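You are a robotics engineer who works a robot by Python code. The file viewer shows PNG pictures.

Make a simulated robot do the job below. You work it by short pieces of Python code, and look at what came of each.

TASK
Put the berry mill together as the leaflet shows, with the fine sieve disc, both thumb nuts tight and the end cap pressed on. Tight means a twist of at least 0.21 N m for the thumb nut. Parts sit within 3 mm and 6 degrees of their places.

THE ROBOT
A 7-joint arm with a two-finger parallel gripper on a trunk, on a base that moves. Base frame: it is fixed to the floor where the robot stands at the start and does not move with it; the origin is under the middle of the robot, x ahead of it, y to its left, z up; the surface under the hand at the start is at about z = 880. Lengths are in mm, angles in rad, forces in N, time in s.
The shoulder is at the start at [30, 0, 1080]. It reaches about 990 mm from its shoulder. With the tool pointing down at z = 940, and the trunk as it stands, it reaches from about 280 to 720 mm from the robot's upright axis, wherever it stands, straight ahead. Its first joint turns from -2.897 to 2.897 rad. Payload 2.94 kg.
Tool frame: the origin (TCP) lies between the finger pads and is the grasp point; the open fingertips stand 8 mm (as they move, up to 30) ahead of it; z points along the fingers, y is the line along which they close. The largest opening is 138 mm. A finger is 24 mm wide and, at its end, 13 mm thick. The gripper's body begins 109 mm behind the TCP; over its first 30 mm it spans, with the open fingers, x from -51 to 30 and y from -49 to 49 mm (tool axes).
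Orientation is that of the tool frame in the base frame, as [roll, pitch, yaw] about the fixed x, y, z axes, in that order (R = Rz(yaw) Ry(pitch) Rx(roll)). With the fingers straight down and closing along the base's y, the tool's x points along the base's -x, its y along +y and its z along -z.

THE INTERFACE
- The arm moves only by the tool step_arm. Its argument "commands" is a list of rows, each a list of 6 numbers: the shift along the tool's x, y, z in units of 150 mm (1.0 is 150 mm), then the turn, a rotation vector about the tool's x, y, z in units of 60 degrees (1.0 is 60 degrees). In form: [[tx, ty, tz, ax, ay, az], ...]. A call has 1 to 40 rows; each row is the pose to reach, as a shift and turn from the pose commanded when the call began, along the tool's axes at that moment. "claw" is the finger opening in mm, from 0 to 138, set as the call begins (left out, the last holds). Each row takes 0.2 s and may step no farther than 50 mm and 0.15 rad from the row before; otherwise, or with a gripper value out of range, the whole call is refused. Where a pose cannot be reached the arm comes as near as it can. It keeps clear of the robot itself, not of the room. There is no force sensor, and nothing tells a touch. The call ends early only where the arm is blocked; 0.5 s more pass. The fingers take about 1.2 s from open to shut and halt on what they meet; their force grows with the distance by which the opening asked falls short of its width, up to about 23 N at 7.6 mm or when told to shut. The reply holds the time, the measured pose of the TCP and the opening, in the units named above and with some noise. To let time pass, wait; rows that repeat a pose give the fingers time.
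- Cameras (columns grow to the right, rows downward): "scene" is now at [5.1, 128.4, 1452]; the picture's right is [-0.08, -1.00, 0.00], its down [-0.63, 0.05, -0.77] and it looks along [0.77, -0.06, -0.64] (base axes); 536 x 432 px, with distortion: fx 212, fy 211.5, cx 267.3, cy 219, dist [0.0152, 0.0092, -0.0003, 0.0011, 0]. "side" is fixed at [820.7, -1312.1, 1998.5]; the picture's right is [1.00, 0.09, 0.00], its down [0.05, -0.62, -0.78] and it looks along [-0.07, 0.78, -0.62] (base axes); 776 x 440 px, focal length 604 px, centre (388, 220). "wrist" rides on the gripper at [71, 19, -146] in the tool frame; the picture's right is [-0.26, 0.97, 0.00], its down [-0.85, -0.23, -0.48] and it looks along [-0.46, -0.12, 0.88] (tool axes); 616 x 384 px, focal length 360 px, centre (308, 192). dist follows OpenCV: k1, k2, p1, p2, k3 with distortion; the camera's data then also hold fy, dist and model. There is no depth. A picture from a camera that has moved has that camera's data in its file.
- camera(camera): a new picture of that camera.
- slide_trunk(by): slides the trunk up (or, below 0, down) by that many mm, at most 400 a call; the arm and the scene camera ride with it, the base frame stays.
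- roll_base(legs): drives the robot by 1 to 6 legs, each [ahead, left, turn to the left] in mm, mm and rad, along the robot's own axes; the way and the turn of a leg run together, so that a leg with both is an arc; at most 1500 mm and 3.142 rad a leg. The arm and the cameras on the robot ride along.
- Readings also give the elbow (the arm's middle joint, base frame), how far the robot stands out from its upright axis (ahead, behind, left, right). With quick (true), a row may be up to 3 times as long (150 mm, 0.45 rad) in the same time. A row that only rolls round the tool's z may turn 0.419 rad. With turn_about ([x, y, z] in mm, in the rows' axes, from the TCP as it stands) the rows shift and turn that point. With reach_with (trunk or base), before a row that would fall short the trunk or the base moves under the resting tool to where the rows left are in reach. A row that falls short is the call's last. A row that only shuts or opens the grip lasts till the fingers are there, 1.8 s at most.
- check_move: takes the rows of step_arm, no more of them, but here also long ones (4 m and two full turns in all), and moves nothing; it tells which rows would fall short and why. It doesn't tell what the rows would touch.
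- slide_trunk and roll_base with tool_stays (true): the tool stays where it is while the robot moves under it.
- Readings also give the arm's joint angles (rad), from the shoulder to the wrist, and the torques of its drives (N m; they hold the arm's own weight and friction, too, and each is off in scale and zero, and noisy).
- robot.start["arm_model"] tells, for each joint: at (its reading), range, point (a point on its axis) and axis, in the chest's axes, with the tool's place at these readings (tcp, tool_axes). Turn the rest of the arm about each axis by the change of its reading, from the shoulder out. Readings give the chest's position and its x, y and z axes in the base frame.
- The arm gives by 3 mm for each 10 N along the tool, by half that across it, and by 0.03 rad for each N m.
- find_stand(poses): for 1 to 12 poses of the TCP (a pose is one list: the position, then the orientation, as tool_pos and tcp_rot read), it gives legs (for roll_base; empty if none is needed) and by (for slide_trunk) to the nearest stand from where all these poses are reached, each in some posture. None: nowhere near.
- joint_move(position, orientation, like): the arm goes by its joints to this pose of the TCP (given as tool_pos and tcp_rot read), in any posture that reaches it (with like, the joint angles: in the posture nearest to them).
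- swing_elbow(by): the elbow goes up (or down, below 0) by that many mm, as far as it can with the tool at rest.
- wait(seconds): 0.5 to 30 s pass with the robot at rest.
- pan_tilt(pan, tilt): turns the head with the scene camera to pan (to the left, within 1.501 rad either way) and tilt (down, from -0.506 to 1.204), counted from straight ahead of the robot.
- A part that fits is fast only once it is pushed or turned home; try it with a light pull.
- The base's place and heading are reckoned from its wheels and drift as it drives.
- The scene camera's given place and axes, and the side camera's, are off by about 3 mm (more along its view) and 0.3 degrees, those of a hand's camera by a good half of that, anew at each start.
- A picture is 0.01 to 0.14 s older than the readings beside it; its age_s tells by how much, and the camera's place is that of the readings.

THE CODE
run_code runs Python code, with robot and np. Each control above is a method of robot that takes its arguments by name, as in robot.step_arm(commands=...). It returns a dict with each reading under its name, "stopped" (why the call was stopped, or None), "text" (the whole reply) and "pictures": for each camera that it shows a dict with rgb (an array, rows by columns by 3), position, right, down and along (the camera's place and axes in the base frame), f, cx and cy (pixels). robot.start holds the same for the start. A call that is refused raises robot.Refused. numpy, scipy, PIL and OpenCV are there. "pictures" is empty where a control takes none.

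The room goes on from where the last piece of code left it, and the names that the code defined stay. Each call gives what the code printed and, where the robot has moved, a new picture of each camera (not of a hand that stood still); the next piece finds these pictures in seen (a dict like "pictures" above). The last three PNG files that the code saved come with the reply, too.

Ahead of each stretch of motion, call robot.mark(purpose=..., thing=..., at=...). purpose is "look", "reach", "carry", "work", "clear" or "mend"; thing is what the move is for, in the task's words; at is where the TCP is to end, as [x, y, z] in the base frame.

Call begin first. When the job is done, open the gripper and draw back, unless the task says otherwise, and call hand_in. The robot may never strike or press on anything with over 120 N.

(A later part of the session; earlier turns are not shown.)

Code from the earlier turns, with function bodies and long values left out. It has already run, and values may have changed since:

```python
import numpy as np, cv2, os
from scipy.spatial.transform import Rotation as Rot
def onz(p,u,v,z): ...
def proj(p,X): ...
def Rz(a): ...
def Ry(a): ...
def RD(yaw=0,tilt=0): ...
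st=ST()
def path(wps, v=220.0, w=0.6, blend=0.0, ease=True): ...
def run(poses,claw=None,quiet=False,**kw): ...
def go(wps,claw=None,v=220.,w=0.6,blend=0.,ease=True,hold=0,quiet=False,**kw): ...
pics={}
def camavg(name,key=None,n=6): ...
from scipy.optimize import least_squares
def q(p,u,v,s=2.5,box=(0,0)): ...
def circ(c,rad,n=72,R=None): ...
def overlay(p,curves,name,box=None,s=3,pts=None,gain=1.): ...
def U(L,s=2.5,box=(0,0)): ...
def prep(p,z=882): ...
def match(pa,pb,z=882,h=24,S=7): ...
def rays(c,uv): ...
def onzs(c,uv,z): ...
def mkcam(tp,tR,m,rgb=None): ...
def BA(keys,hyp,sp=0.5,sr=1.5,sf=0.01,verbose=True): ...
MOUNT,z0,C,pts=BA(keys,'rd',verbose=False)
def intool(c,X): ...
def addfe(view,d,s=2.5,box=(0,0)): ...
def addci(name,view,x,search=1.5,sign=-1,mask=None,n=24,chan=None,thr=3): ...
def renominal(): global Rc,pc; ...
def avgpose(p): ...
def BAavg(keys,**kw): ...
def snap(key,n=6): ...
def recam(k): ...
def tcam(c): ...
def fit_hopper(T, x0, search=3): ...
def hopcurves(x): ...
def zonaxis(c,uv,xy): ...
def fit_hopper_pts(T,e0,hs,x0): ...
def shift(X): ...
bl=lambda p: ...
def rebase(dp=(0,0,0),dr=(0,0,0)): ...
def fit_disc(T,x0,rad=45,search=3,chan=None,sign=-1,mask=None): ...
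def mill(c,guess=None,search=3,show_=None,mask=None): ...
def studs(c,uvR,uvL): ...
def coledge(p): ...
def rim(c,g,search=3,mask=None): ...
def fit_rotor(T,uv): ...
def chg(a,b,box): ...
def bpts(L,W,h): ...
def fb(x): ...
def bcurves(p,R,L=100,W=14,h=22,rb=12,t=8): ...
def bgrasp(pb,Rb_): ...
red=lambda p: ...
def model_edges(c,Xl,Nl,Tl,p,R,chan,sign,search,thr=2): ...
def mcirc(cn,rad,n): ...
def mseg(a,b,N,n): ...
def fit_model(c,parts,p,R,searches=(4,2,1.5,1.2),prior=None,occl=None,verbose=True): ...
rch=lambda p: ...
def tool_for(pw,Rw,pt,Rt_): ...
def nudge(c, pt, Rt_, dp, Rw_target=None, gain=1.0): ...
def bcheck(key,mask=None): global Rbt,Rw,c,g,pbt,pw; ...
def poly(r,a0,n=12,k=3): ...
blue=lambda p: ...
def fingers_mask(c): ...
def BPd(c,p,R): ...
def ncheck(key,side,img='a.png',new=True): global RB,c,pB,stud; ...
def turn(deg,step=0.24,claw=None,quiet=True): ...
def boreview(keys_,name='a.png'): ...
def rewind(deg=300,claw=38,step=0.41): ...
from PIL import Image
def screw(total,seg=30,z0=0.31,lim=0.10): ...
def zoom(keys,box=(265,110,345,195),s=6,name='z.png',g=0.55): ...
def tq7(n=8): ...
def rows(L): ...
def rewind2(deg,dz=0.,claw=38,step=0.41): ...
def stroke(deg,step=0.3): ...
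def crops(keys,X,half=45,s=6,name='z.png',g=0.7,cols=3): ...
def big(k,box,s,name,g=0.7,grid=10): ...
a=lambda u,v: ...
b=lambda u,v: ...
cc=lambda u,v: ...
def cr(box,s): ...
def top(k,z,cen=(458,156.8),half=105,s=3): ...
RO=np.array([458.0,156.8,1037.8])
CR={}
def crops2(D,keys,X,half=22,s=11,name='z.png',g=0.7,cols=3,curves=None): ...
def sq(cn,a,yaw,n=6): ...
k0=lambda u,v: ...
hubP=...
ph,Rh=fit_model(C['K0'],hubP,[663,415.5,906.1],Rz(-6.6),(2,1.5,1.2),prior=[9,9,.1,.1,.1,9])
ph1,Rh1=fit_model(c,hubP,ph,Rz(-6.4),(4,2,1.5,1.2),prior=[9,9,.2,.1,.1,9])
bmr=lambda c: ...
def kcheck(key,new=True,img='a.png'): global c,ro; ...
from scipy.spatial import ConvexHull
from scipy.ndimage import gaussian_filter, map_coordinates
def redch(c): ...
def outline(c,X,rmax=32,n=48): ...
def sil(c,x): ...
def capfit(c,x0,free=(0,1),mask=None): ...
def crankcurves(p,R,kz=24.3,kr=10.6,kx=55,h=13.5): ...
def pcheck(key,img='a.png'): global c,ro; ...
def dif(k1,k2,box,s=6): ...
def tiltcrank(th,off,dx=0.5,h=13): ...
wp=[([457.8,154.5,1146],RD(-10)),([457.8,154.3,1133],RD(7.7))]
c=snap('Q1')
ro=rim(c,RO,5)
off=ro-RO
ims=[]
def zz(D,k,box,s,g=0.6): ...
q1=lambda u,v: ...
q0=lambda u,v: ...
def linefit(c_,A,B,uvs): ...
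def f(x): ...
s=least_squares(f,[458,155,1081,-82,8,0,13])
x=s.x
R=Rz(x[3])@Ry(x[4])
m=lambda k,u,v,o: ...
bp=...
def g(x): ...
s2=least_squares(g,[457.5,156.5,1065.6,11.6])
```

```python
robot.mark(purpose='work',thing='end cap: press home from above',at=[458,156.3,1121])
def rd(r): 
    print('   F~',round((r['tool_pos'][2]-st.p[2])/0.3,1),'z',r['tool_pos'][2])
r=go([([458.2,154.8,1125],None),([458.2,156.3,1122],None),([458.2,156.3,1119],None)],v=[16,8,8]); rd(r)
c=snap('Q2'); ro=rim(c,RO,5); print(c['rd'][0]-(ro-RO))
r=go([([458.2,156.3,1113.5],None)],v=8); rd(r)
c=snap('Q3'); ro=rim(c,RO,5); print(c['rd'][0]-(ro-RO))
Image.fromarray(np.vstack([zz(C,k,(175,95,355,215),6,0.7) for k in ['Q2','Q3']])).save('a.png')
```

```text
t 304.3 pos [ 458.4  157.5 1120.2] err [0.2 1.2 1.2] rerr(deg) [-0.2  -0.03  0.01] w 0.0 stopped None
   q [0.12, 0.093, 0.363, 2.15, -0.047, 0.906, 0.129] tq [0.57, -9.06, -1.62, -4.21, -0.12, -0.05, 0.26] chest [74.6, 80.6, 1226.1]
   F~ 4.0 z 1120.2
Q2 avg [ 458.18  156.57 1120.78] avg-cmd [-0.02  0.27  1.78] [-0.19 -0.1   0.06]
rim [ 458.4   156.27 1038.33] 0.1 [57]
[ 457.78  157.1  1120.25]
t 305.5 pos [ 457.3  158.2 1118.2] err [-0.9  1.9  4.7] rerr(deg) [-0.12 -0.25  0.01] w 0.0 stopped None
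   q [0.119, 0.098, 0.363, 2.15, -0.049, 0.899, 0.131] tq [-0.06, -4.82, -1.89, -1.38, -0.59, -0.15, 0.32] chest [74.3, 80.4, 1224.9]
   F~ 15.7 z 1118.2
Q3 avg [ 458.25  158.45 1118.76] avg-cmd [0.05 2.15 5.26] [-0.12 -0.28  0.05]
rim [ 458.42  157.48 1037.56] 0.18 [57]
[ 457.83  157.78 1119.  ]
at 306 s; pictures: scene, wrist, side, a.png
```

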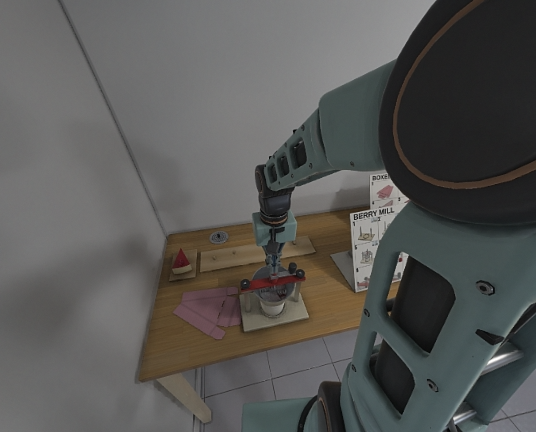

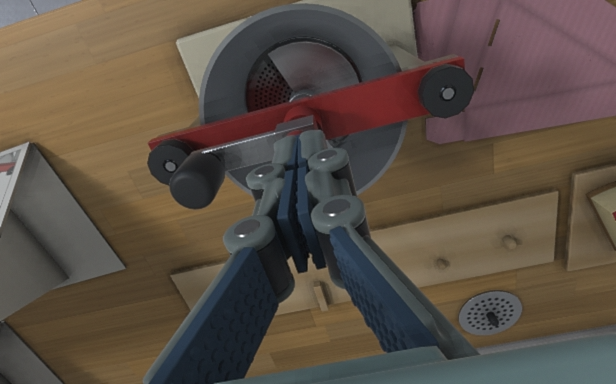

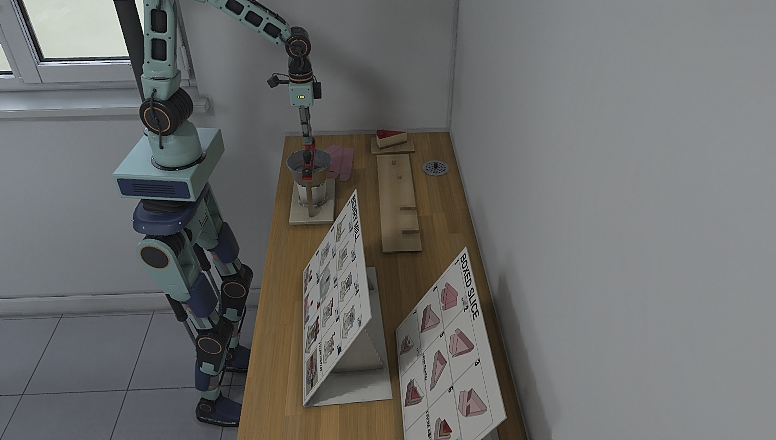

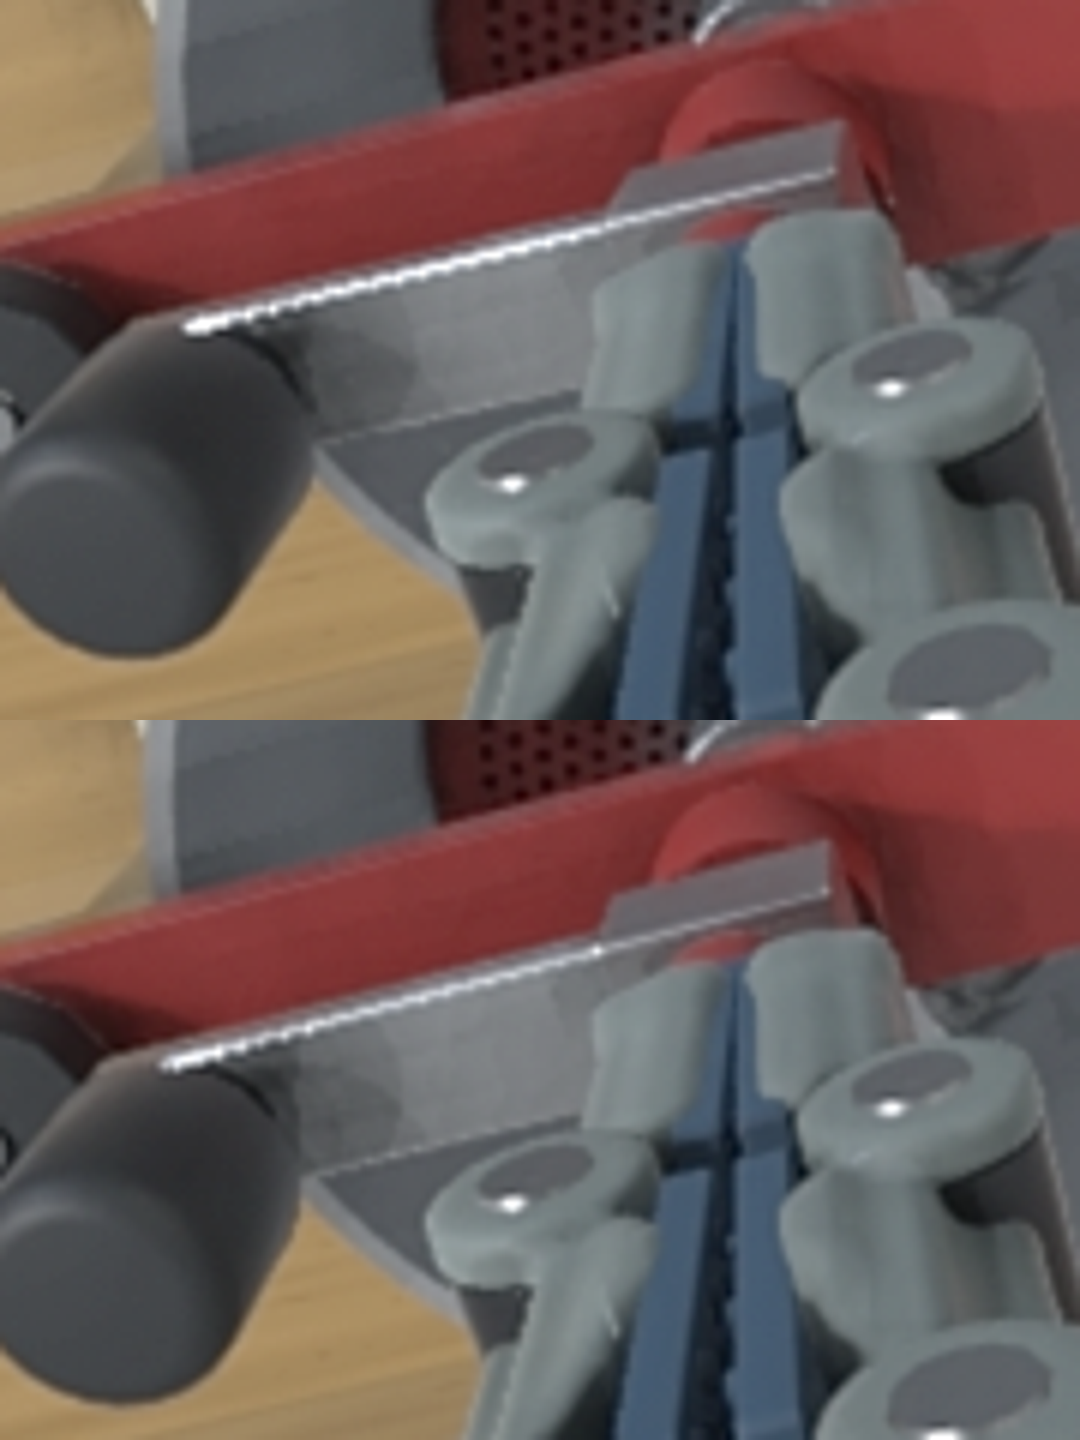

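```python
r=go([([458.2,155.8,1108.5],None)],v=8); rd(r)
c=snap('Q4'); ro=rim(c,RO,5); print(c['rd'][0]-(ro-RO))
Image.fromarray(np.vstack([zz(C,k,(165,100,345,215),6,0.7) for k in ['Q3','Q4']])).save('a.png')
```

```text
t 306.6 pos [ 457.4  158.4 1118. ] err [-0.8  2.6  9.5] rerr(deg) [-0.21 -0.43  0.07] w 0.0 stopped None
   q [0.117, 0.099, 0.363, 2.15, -0.051, 0.894, 0.134] tq [0.21, -0.21, -1.97, 0.72, -0.59, -0.28, 0.29] chest [73.7, 79.4, 1227.3]
   F~ 31.7 z 1118.0
Q4 avg [ 458.34  158.15 1118.56] avg-cmd [ 0.14  2.35 10.06] [-0.18 -0.45  0.06]
rim [ 458.31  156.83 1037.49] 0.15 [55]
[ 458.03  158.11 1118.87]
at 307 s; pictures: scene, wrist, side, a.png
```

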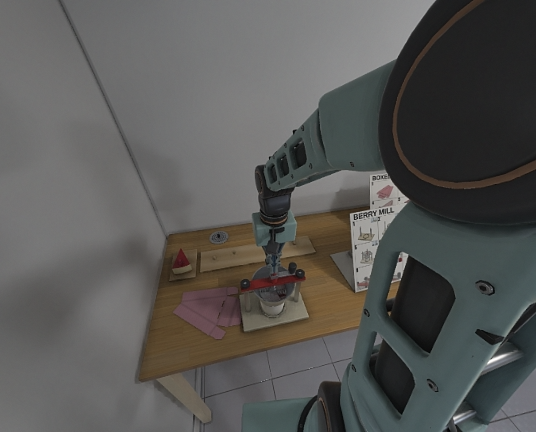

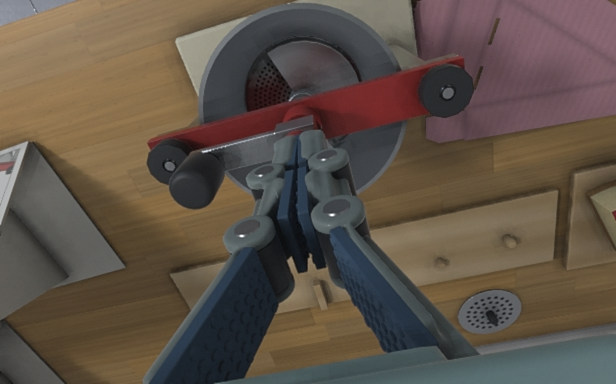

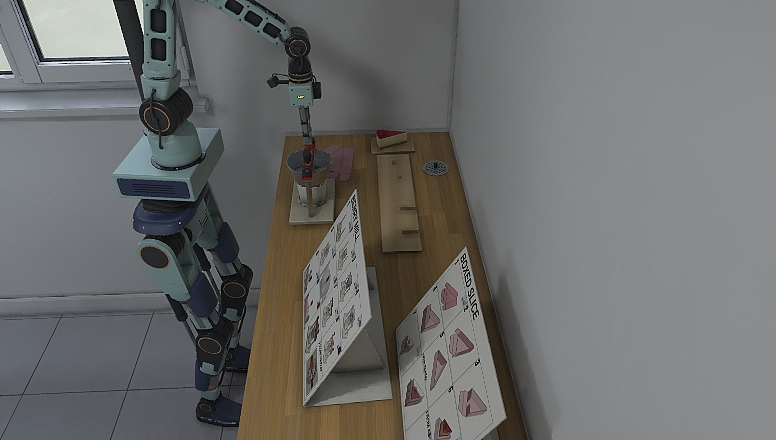

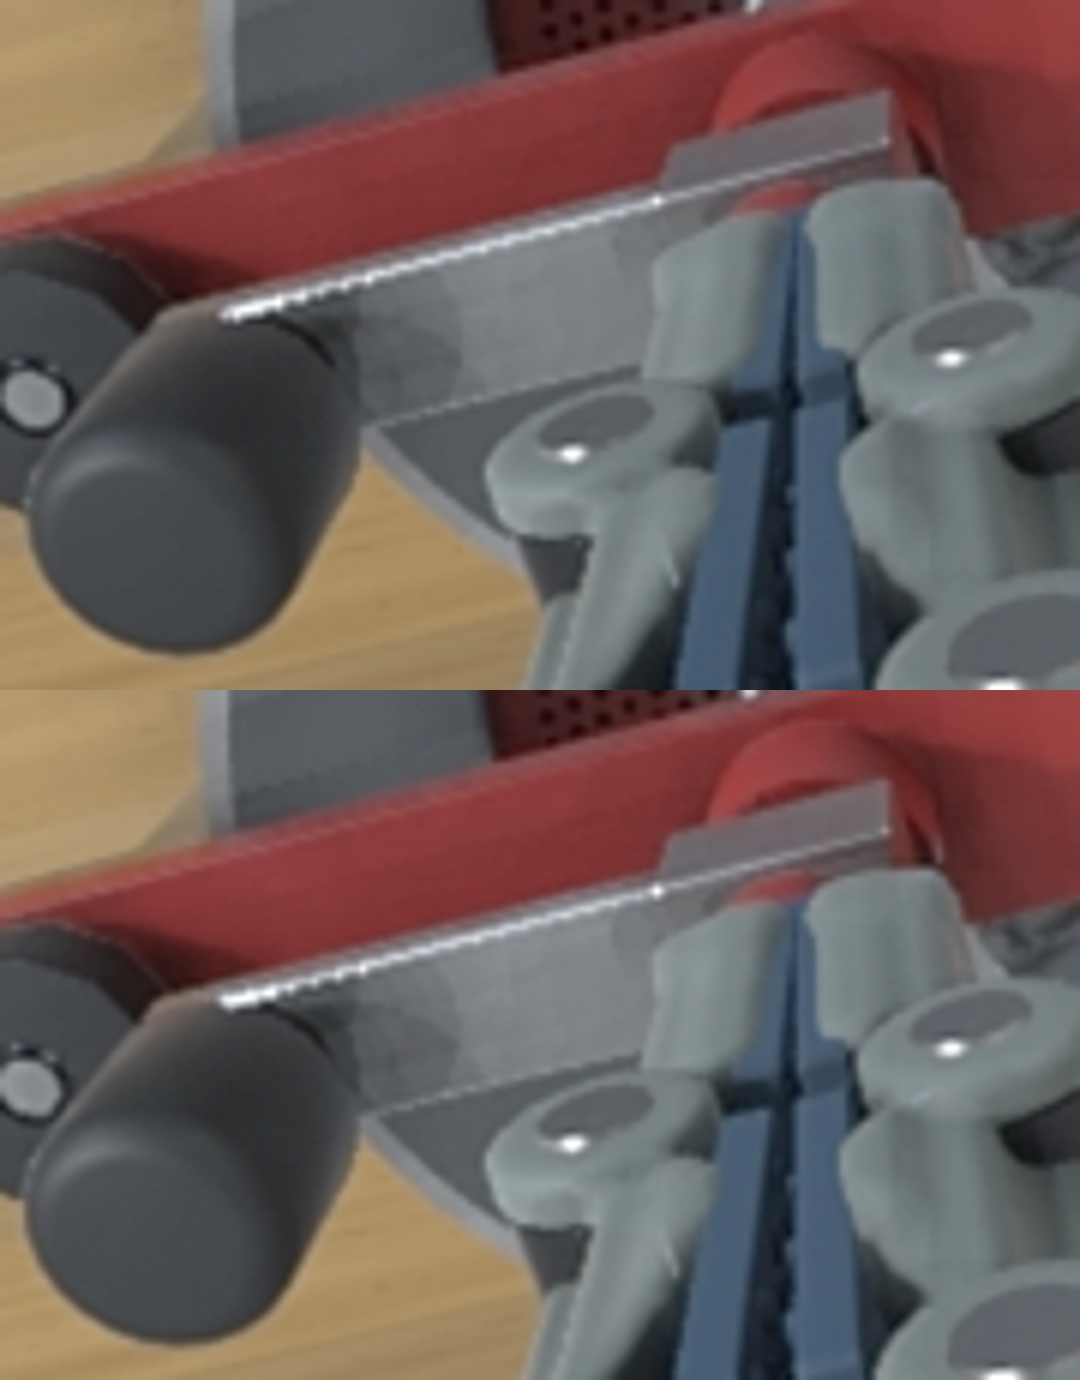

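```python
def knobpts(km):
    kx,zt,r=km; return np.vstack([circ(np.array([kx,0,zt]),r-2.5,40),circ(np.array([kx,0,zt-0.75]),r-0.75,40),circ(np.array([kx,0,zt-2.5]),r,40),circ(np.array([kx,0,zt-22]),r,40)])
def knobsil(c_,p,R,km):
    P=proj(c_,knobpts(km)@R.T+p); H=ConvexHull(P); return P[H.vertices],H.equations
def knobedges(c_,p,R,km,search=5):
    V,E=knobsil(c_,p,R,km); g=gaussian_filter(c_['rgb'].astype(float).mean(-1),0.5); out=[]
    top,bot=proj(c_,np.array([[km[0],0,km[1]],[km[0],0,km[1]-22]])@R.T+p); ax=(top-bot)/np.linalg.norm(top-bot)
    for a_,b_ in zip(V,np.roll(V,-1,0)):
        L=np.linalg.norm(b_-a_); n=np.array([(b_-a_)[1],-(b_-a_)[0]])/L
        if n@ax<-0.2: continue
        for t in np.arange(0.5,max(1,L/2))/max(1,np.ceil(L/2-0.5)):
            m_=a_+(b_-a_)*t; s=np.arange(-search,search,0.1)
            pr=lambda d:map_coordinates(g,[m_[1]+(s+d)*n[1],m_[0]+(s+d)*n[0]],order=1)
            d=pr(.5)-pr(-.5); j=d.argmax()
            if d[j]>7 and 0<j<len(s)-1: out.append(m_+s[j]*n)
    return np.array(out)
cal=[('K0',ph,Rz(-6.3)),('K1',ph1,Rz(-6.2))]
for k in ['H0','H2']:
    p_,R_=fit_model(C[k],hubP,[663,415.4,906.1],Rz(-6.3),(4,2,1.5,1.2),prior=[9,9,.1,.1,.1,.1]); cal.append((k,p_,Rz(-6.3)))
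km=np.array([55,25,11.])
for it in range(3):
    Ek=[knobedges(C[k],p_,R_,km,5 if it==0 else 2.5) for k,p_,R_ in cal]
    def f(x): 
        res=[]
        for (k,p_,R_),e in zip(cal,Ek):
            E=knobsil(C[k],p_,R_,x)[1]; res+=list((e@E[:,:2].T+E[:,2]).max(1))
        return np.array(res)
    s=least_squares(f,km,loss='cauchy',f_scale=0.4); km=s.x; print(km,[len(e) for e in Ek],np.median(abs(s.fun)))
def crankfit(k,hubobs,x0,name=None):
    c_=CR[k]; x=np.array(x0,float); h=13.3
    for it in range(3):
        pose=lambda x:(x[:3],Rz(x[3])@Ry(x[4]))
        e=knobedges(c_,*pose(x),km,6 if it==0 else 2.5)
        def f(x):
            p,R=pose(x); E=knobsil(c_,p,R,km)[1]; res=list(0.4*(e@E[:,:2].T+E[:,2]).max(1))
            for o,X in hubobs: res+=list(proj(c_,p+R@np.array(X,float))[0]-o)
            res+=[((p+R@np.array([11,0,-h]))[2]-1066.2)/0.7]
            return np.array(res)
        s=least_squares(f,x,loss='soft_l1',f_scale=0.4); x=s.x
    print(k,'hub',x.round(2),len(e),np.median(abs(s.fun)).round(2)); return x
for k in ['Q2','Q3','Q4']:
    ro_=rim(C[k],RO,4); c2=dict(C[k]); c2['position']=C[k]['position']+(RO-ro_); c2['tcp']=C[k]['rd'][0]+(RO-ro_); CR[k]=c2
h=13.3; cor=[(-11,-11,0),(-11,-11,-h),(11,-11,-h),(11,-11,0)]
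x1=crankfit('Q1',list(zip(U([(757,385),(775,258),(237,392),(165,520)],16,(272,92)),cor)),[458.8,154.7,1081.4,-82,7.5])
x2=crankfit('Q2',list(zip(U([(838,172),(843,119),(630,173),(603,222)],6,(175,95)),cor)),[458.5,155.7,1080.4,-82,4])
x4=crankfit('Q4',list(zip(U([(889,828-690),(889,778-690),(675,836-690),(655,890-690)],6,(165,100)),cor)),[458.5,156,1080,-82,1])
```

```text
fit p [662.63 415.36 906.06] euler [-0.03  0.06 -6.29] [26, 20] mad 0.16
fit p [662.68 413.5  906.07] euler [-0.03  0.03 -6.3 ] [20, 20] mad 0.1
[55.44 25.46 11.51] [42, 51, 54, 56] 0.21044497677644358
[55.41 25.49 11.51] [42, 55, 54, 56] 0.19868359830940108
[55.4  25.48 11.52] [42, 55, 54, 56] 0.20130434605783876
rim [ 458.4   156.27 1038.33] 0.1 [57]
rim [ 458.42  157.48 1037.56] 0.18 [57]
rim [ 458.31  156.83 1037.49] 0.15 [55]
Q1 hub [ 458.87  154.54 1080.78  -82.05    6.54] 43 0.15
Q2 hub [ 459.    154.53 1080.64  -82.25    5.68] 49 0.15
Q4 hub [ 459.2   154.79 1080.2   -81.98    1.99] 53 0.12
at 307 s; pictures: none, as the robot has not moved
```

```python
robot.mark(purpose='clear',thing='end cap',at=[458.2,155.8,1138])
r=go([([458.2,155.8,1138],None)],v=40)
c=snap('Q5'); k='Q5'
ro_=rim(C[k],RO,4); c2=dict(C[k]); c2['position']=C[k]['position']+(RO-ro_); CR[k]=c2
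Image.fromarray(np.vstack([zz(C,k,(175,90,355,205),6,0.7) for k in ['Q1','Q5']])).save('a.png')
Image.fromarray(zz(CR,'Q5',(272,92,344,152),16)).save('b.png')
```

```text
t 308.1 pos [ 458.3  154.7 1137.5] err [ 0.1 -1.1 -0.5] rerr(deg) [-0.28  0.08  0.01] w 0.0 stopped None
   q [0.122, 0.065, 0.358, 2.122, -0.033, 0.96, 0.113] tq [-1.28, -8.8, -0.83, -5.2, 0.04, -0.12, 0.32] chest [74.3, 79.9, 1225.3]
Q5 avg [ 457.86  155.4  1137.98] avg-cmd [-0.34 -0.4  -0.02] [-0.27 -0.01 -0.01]
rim [ 457.47  156.19 1037.31] 0.1 [51]
at 308 s; pictures: scene, wrist, side, a.png, b.png
```

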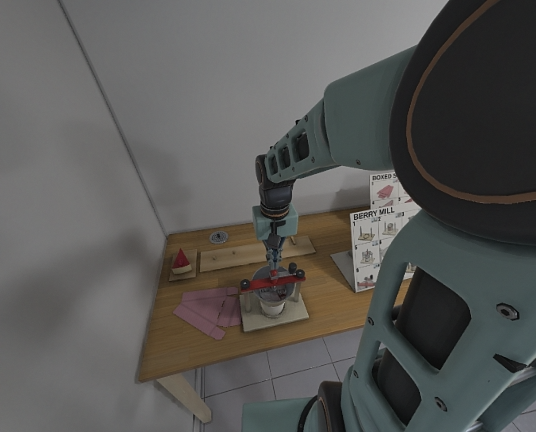

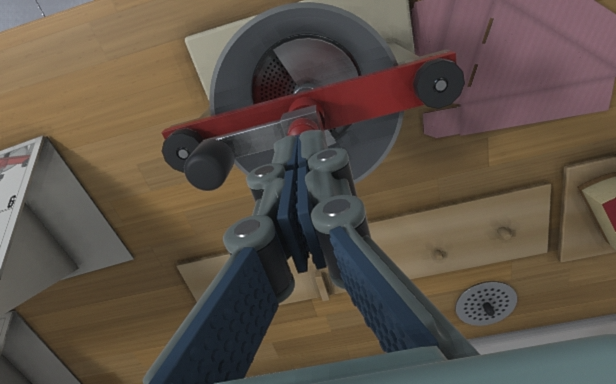

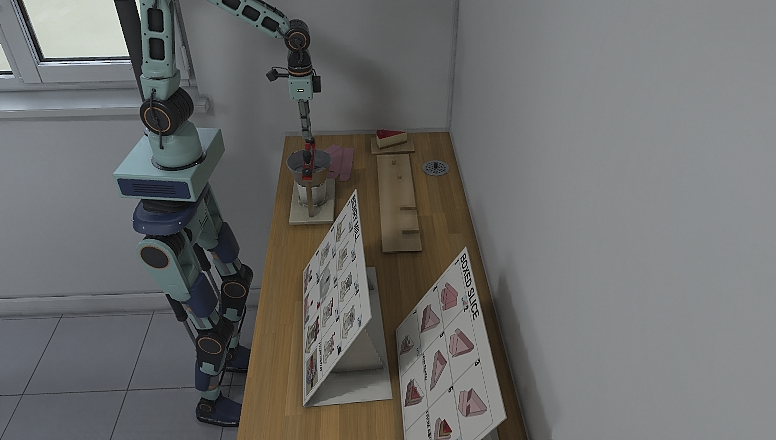

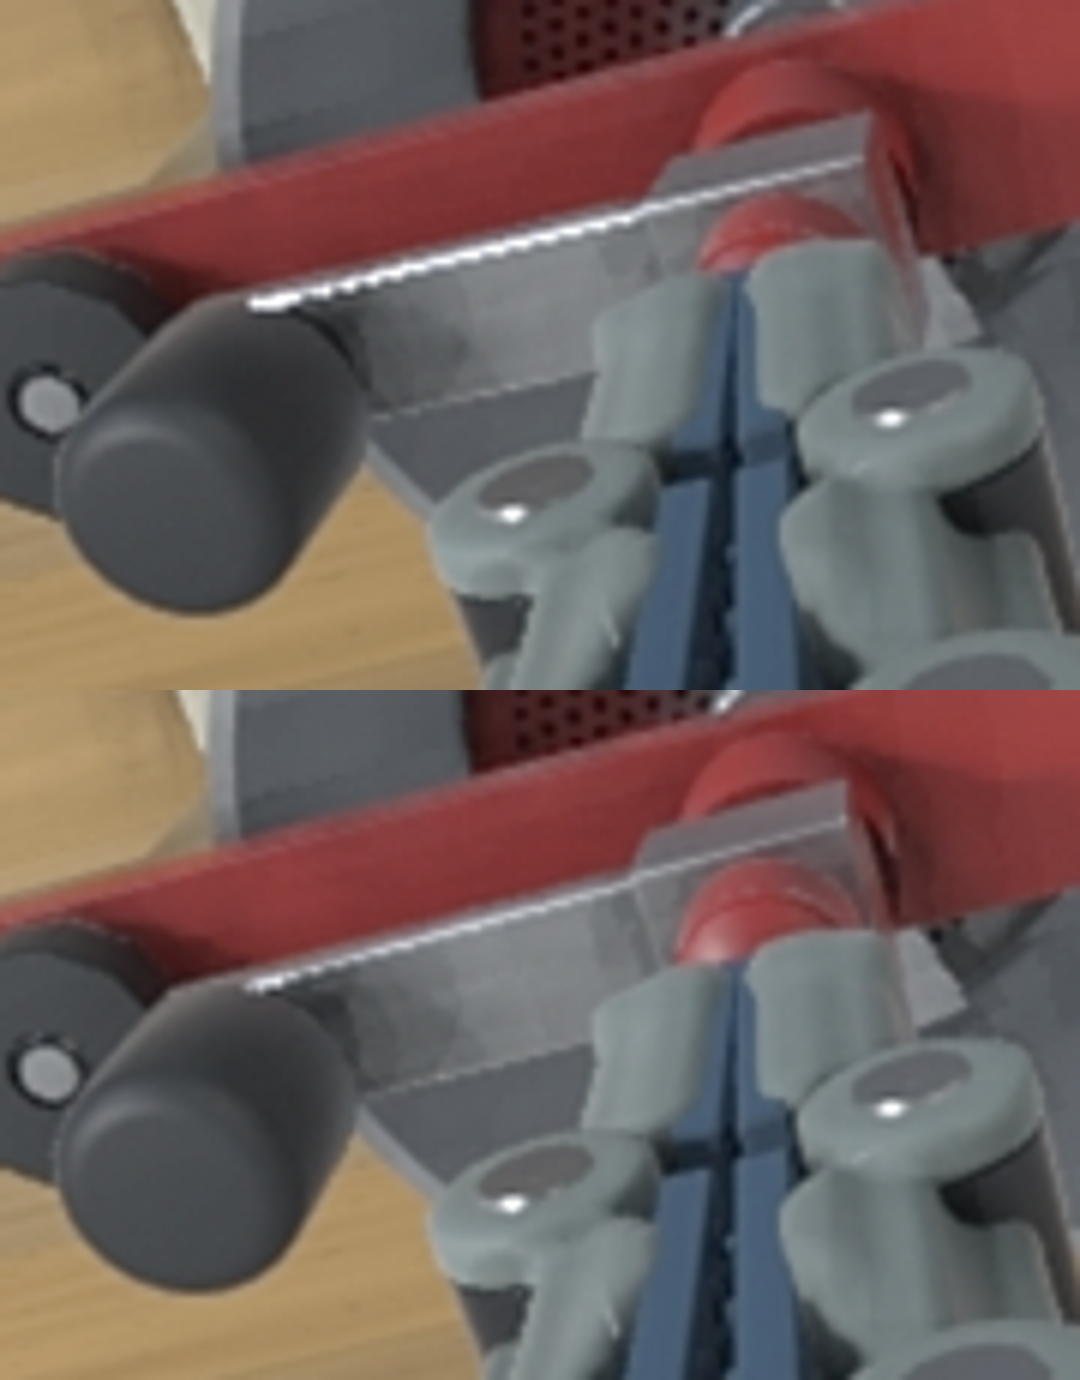

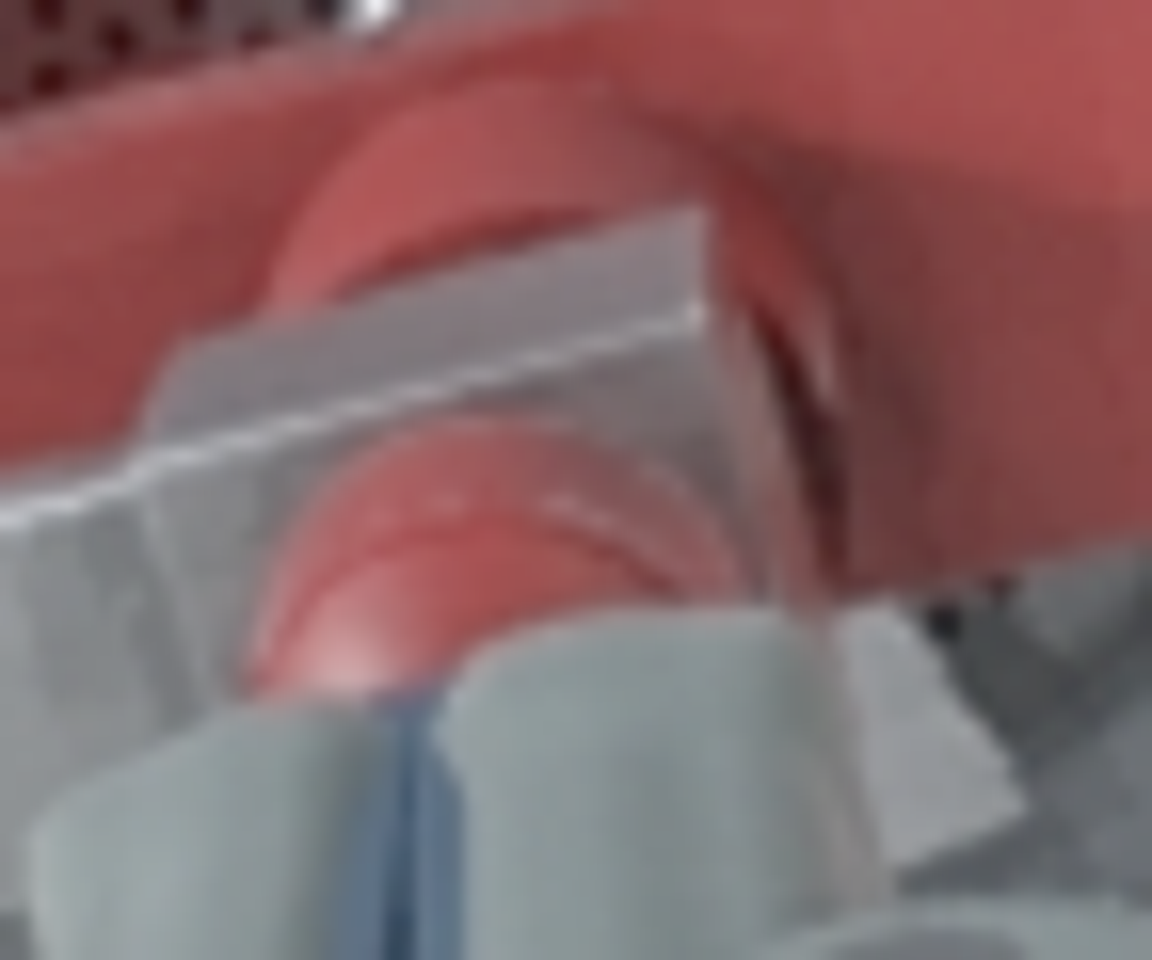

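```python
x5=crankfit('Q5',list(zip(U([(708,312),(708,203),(180,343),(130,475)],16,(272,92)),cor)),[458.5,155.5,1080,-82,3])
def hubonly(k,ob):
    def f(x):
        p,R=x[:3],Rz(x[3])@Ry(x[4]); res=[]
        for o,X in ob: res+=list(proj(CR[k],p+R@np.array(X,float))[0]-o)
        return np.array(res+[((p+R@np.array([11,0,-h]))[2]-1066.2)/0.7])
    print(k,least_squares(f,[458.5,155.5,1080,-82,3]).x)
hubonly('Q5',list(zip(U([(708,312),(708,203),(180,343),(130,475)],16,(272,92)),cor)))
hubonly('Q1',list(zip(U([(757,385),(775,258),(237,392),(165,520)],16,(272,92)),cor)))
ims=[]
for k,x in [('Q1',x1),('Q5',x5)]:
    p_,R_=x[:3],Rz(x[3])@Ry(x[4])
    cu=crankcurves(p_,R_,h=13.3)[:2]+[knobpts(km)[80:120]@R_.T+p_,circ(np.array([457.66,156.22,1065.68]),11.88,40),circ(np.array([457.66,156.22,1045.6]),11.88,40)]
    ims.append(overlay(CR[k],cu,None,(175,90,355,200),7,gain=1.3))
Image.fromarray(np.vstack(ims)).save('a.png')
```

```text
Q5 hub [ 458.99  154.56 1080.27  -81.67    2.64] 40 0.16
Q5 [ 458.96  154.87 1080.12  -80.97    3.65]
Q1 [ 458.84  154.69 1080.72  -81.58    7.3 ]
at 308 s; pictures: a.png
```

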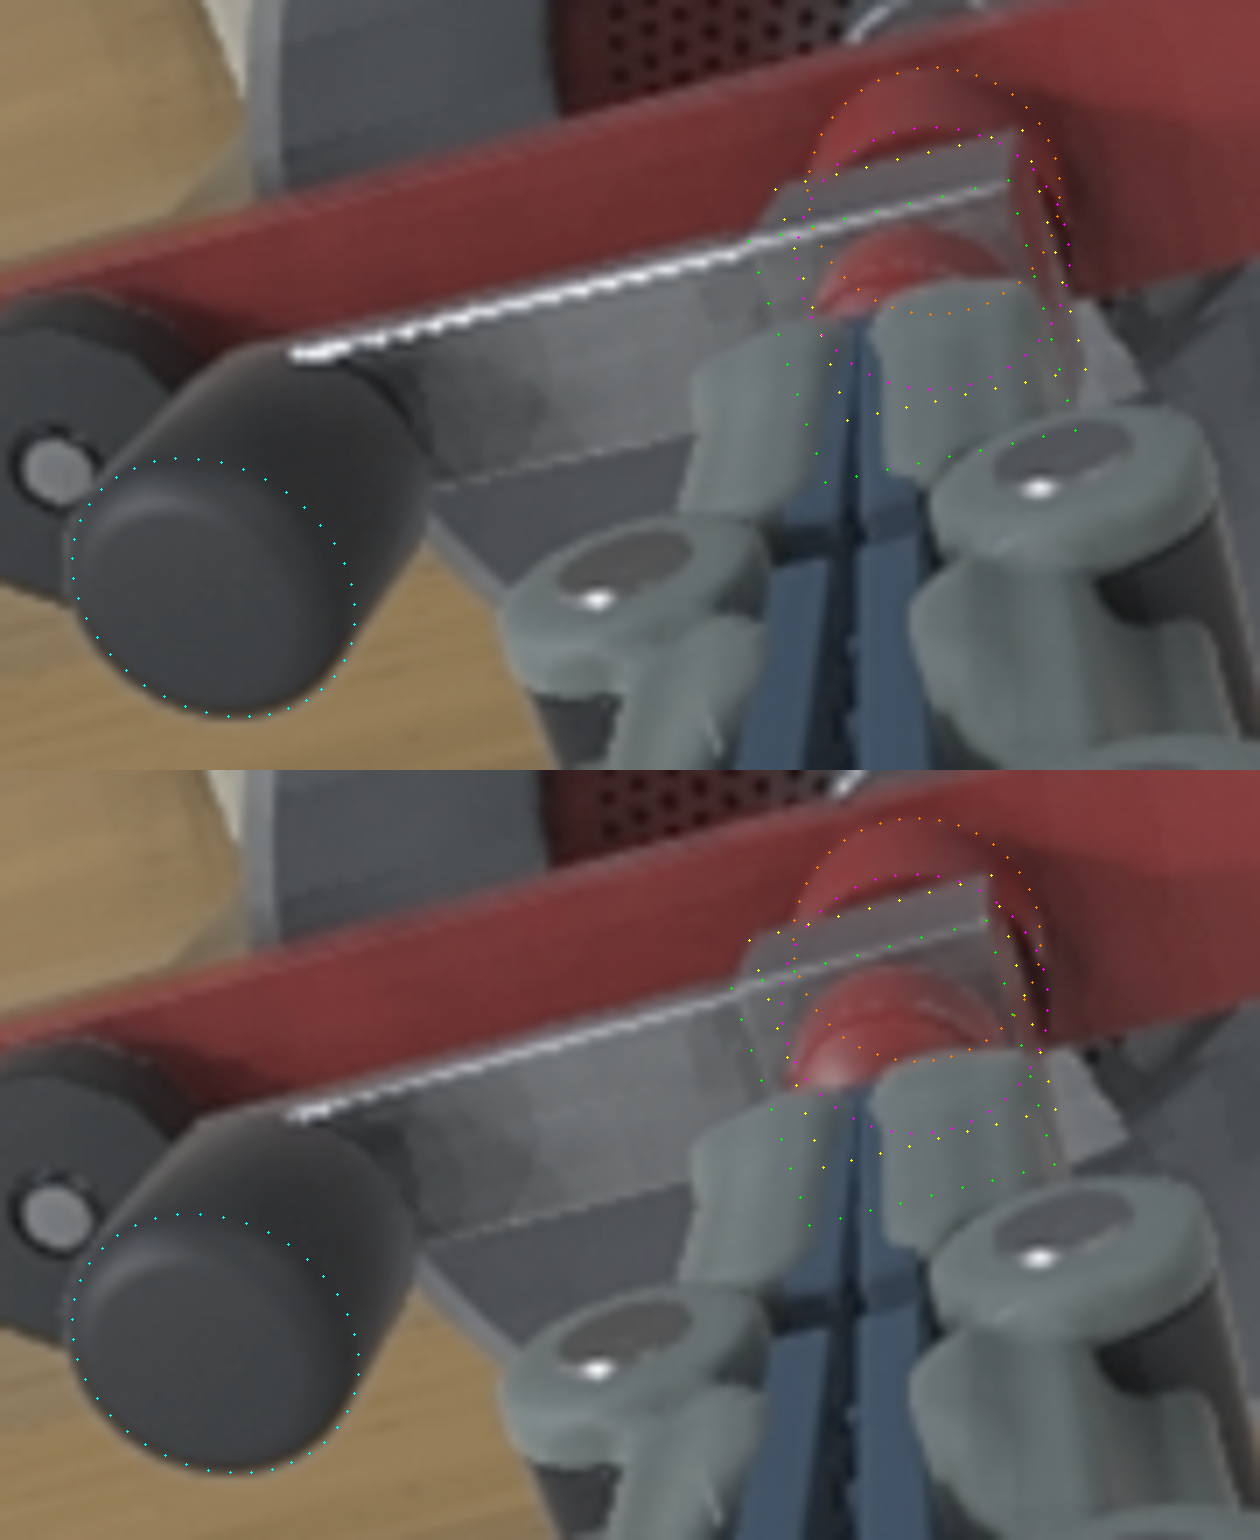

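```python
robot.mark(purpose='clear',thing='berry mill',at=[415,150,1215])
wp=[([456,155.5,1170],None),([415,150,1215],None)]
ps=path(wp,[110,140],0.6,0.2)
t_=robot.check_move(commands=rows(ps))['text']; print(t_)
if 'short' not in t_:
    r=run(ps,claw=60)
    c=snap('Q6'); k='Q6'
    ro_=rim(C[k],RO,5); c2=dict(C[k]); c2['position']=C[k]['position']+(RO-ro_); CR[k]=c2
    u,v=proj(c,np.array([458,156.5,1050]))[0]; u=int(u); v=int(v)
    box=(max(0,u-150),max(0,v-85),min(616,u+150),min(384,v+95)); print(box)
    Image.fromarray(zz(C,k,box,5,0.75)).save('a.png')
    S=camavg('scene','S10',10); D=camavg('side','D10',10)
    Image.fromarray(np.hstack([np.array(Image.fromarray(pics[kk]['rgb'][110:270,270:470]).resize((800,640),Image.BICUBIC)) for kk in ['D1','D10']])).save('b.png')
```

```text
every row is in reach
t 310.8 pos [ 414.1  151.2 1215.5] err [-0.9  1.2  0.5] rerr(deg) [-0.17 -0.25 -0.05] w 59.9 stopped None
   q [-0.487, -0.157, -0.225, 2.103, -0.042, 1.189, 0.138] tq [-0.41, -6.2, -0.93, -6.24, 0.18, 0.02, 0.25] chest [74.5, 79.8, 1224.7]
Q6 avg [ 414.05  150.26 1215.48] avg-cmd [-0.95  0.26  0.48] [-0.11 -0.27 -0.01]
rim [ 457.93  156.84 1036.77] 0.21 [65]
(168, 52, 468, 232)
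at 311 s; pictures: scene, wrist, side, a.png, b.png
```

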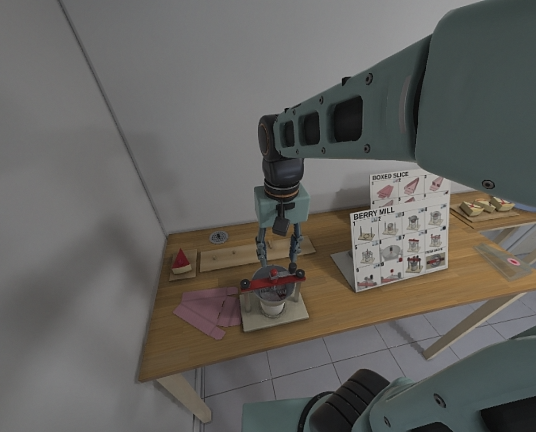

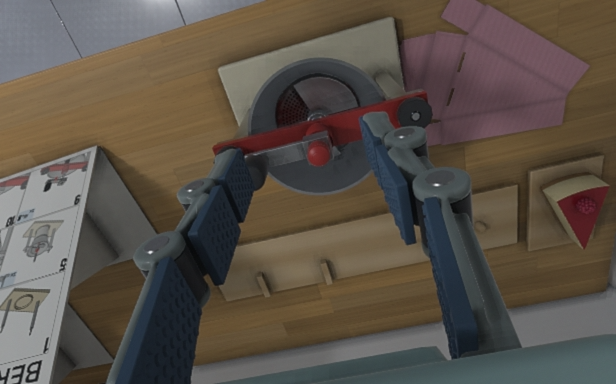

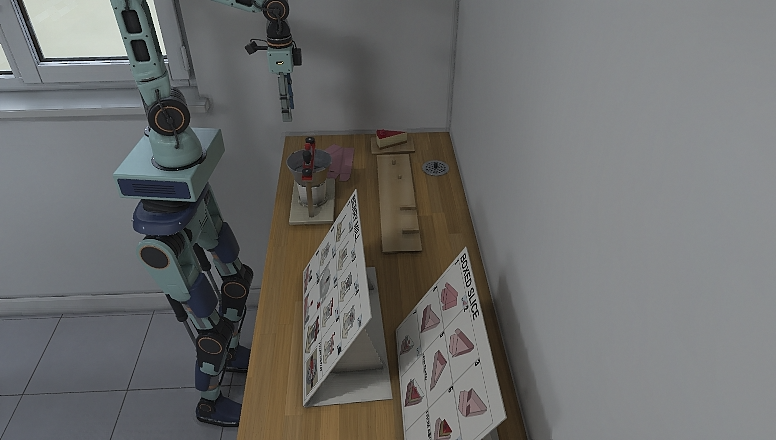

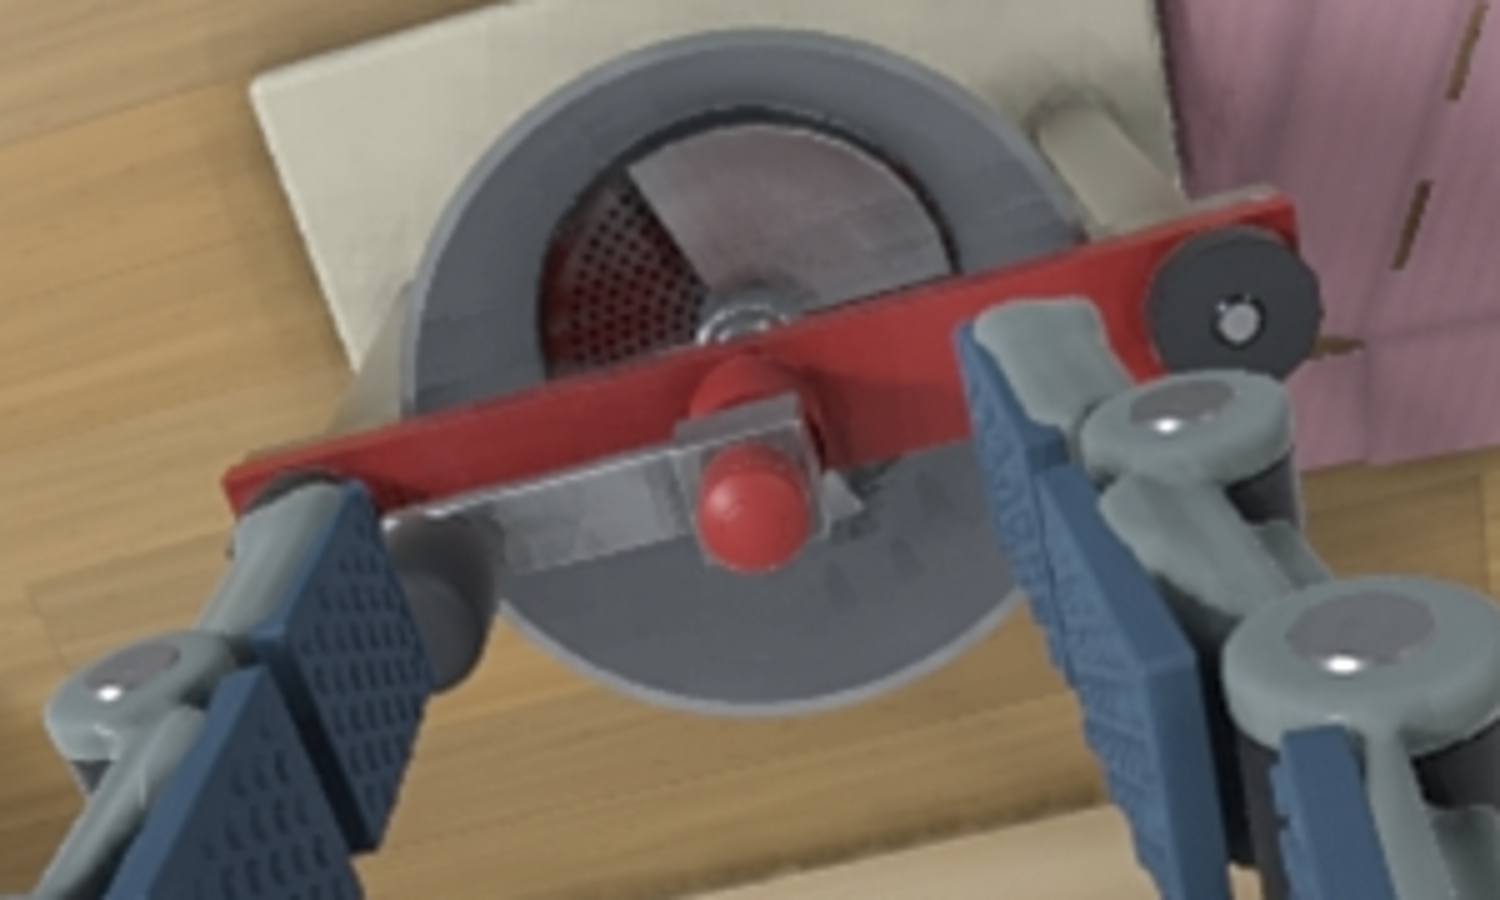

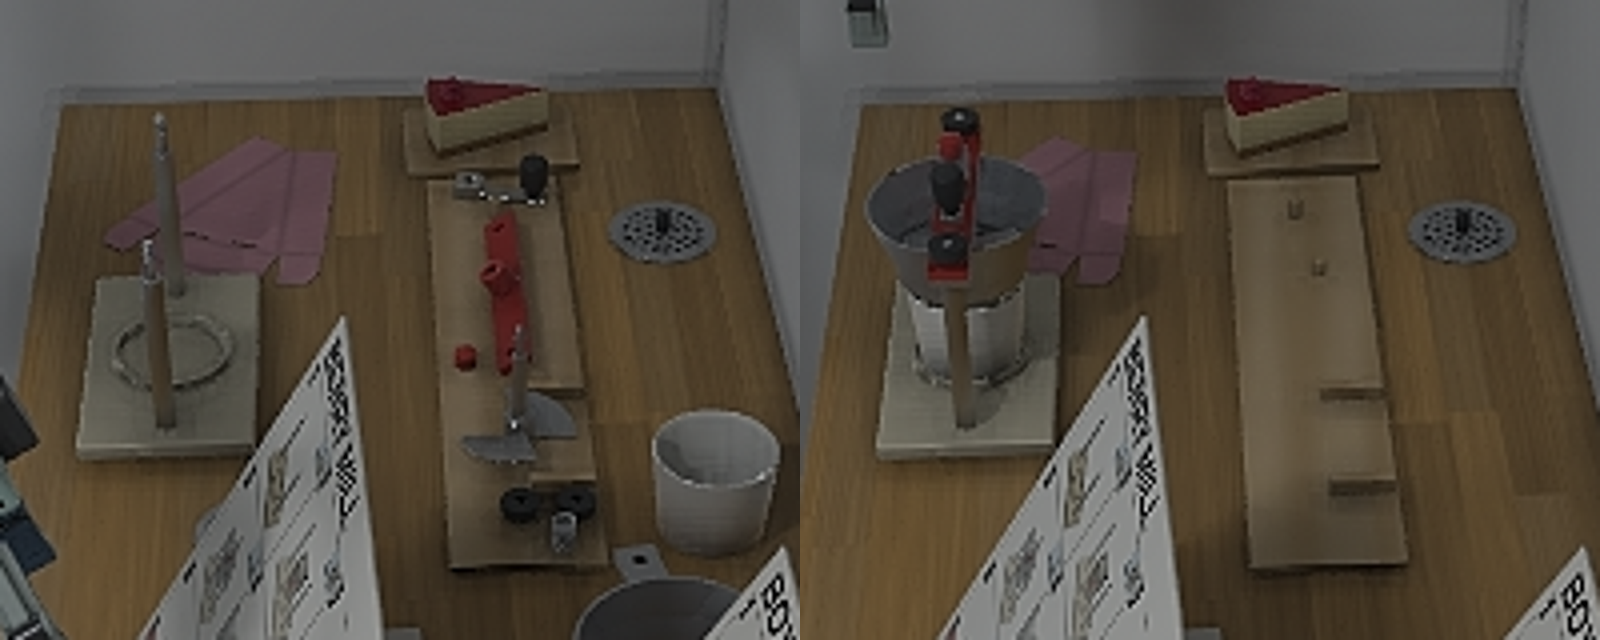

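```python
ims=[]
for x in (x5,x1):
    p_,R_=x[:3],Rz(x[3])@Ry(x[4])
    cu=crankcurves(p_,R_,h=13.3)[:2]+[knobpts(km)[80:120]@R_.T+p_,circ(np.array([457.66,156.22,1065.68]),11.88,40)]
    ims.append(overlay(CR['Q6'],cu,None,(240,118,350,198),10,gain=1.4))
Image.fromarray(np.vstack(ims)).save('a.png')
cpf=capfit(CR['Q6'],np.array([458.3,155.5,1080.3,1091.8,8.85]),mask=lambda p:p[1]>147 and np.linalg.norm(p-np.array([319,155]))<14)
print('cap offset from the stand axis',cpf[:2]-[458.05,156.35],' hub',x5[:2]-[458.05,156.35])
```

```text
cap [ 458.3   154.84 1080.3  1091.8     8.85] 33 -0.04 0.18
cap offset from the stand axis [ 0.25 -1.51]  hub [ 0.94 -1.79]
at 311 s; pictures: a.png
```

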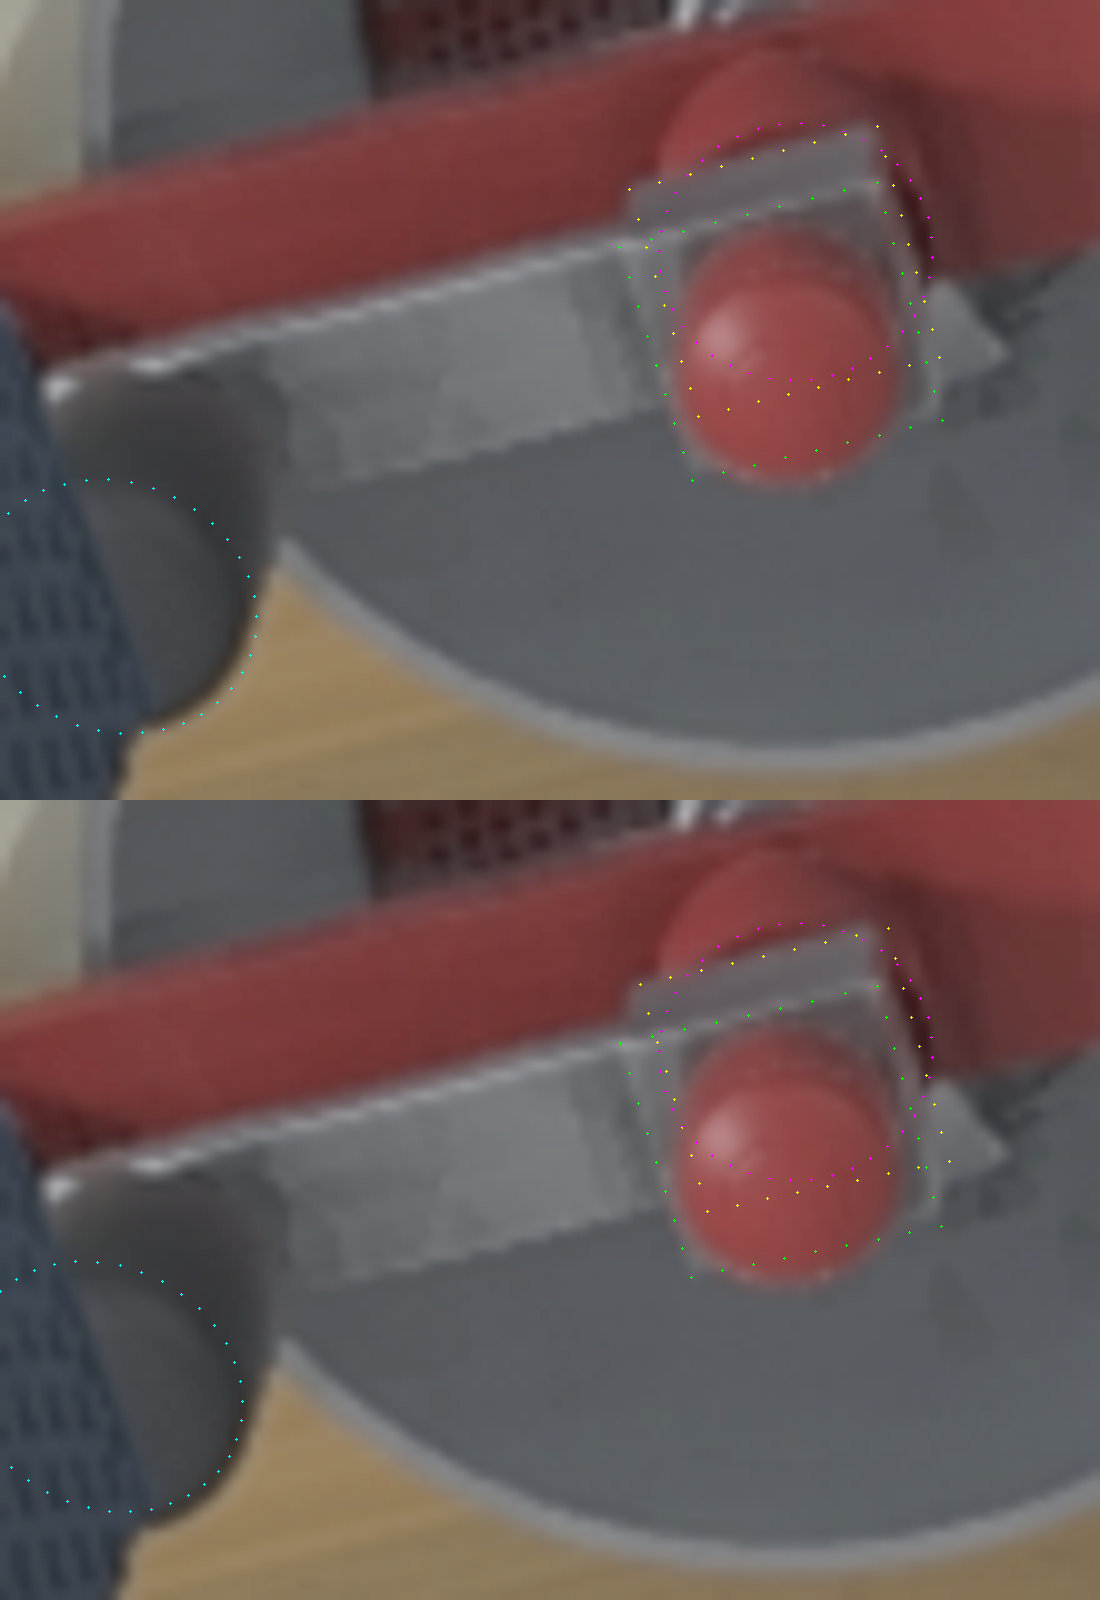

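Request:
hand_in()

```text
Handed in.
```

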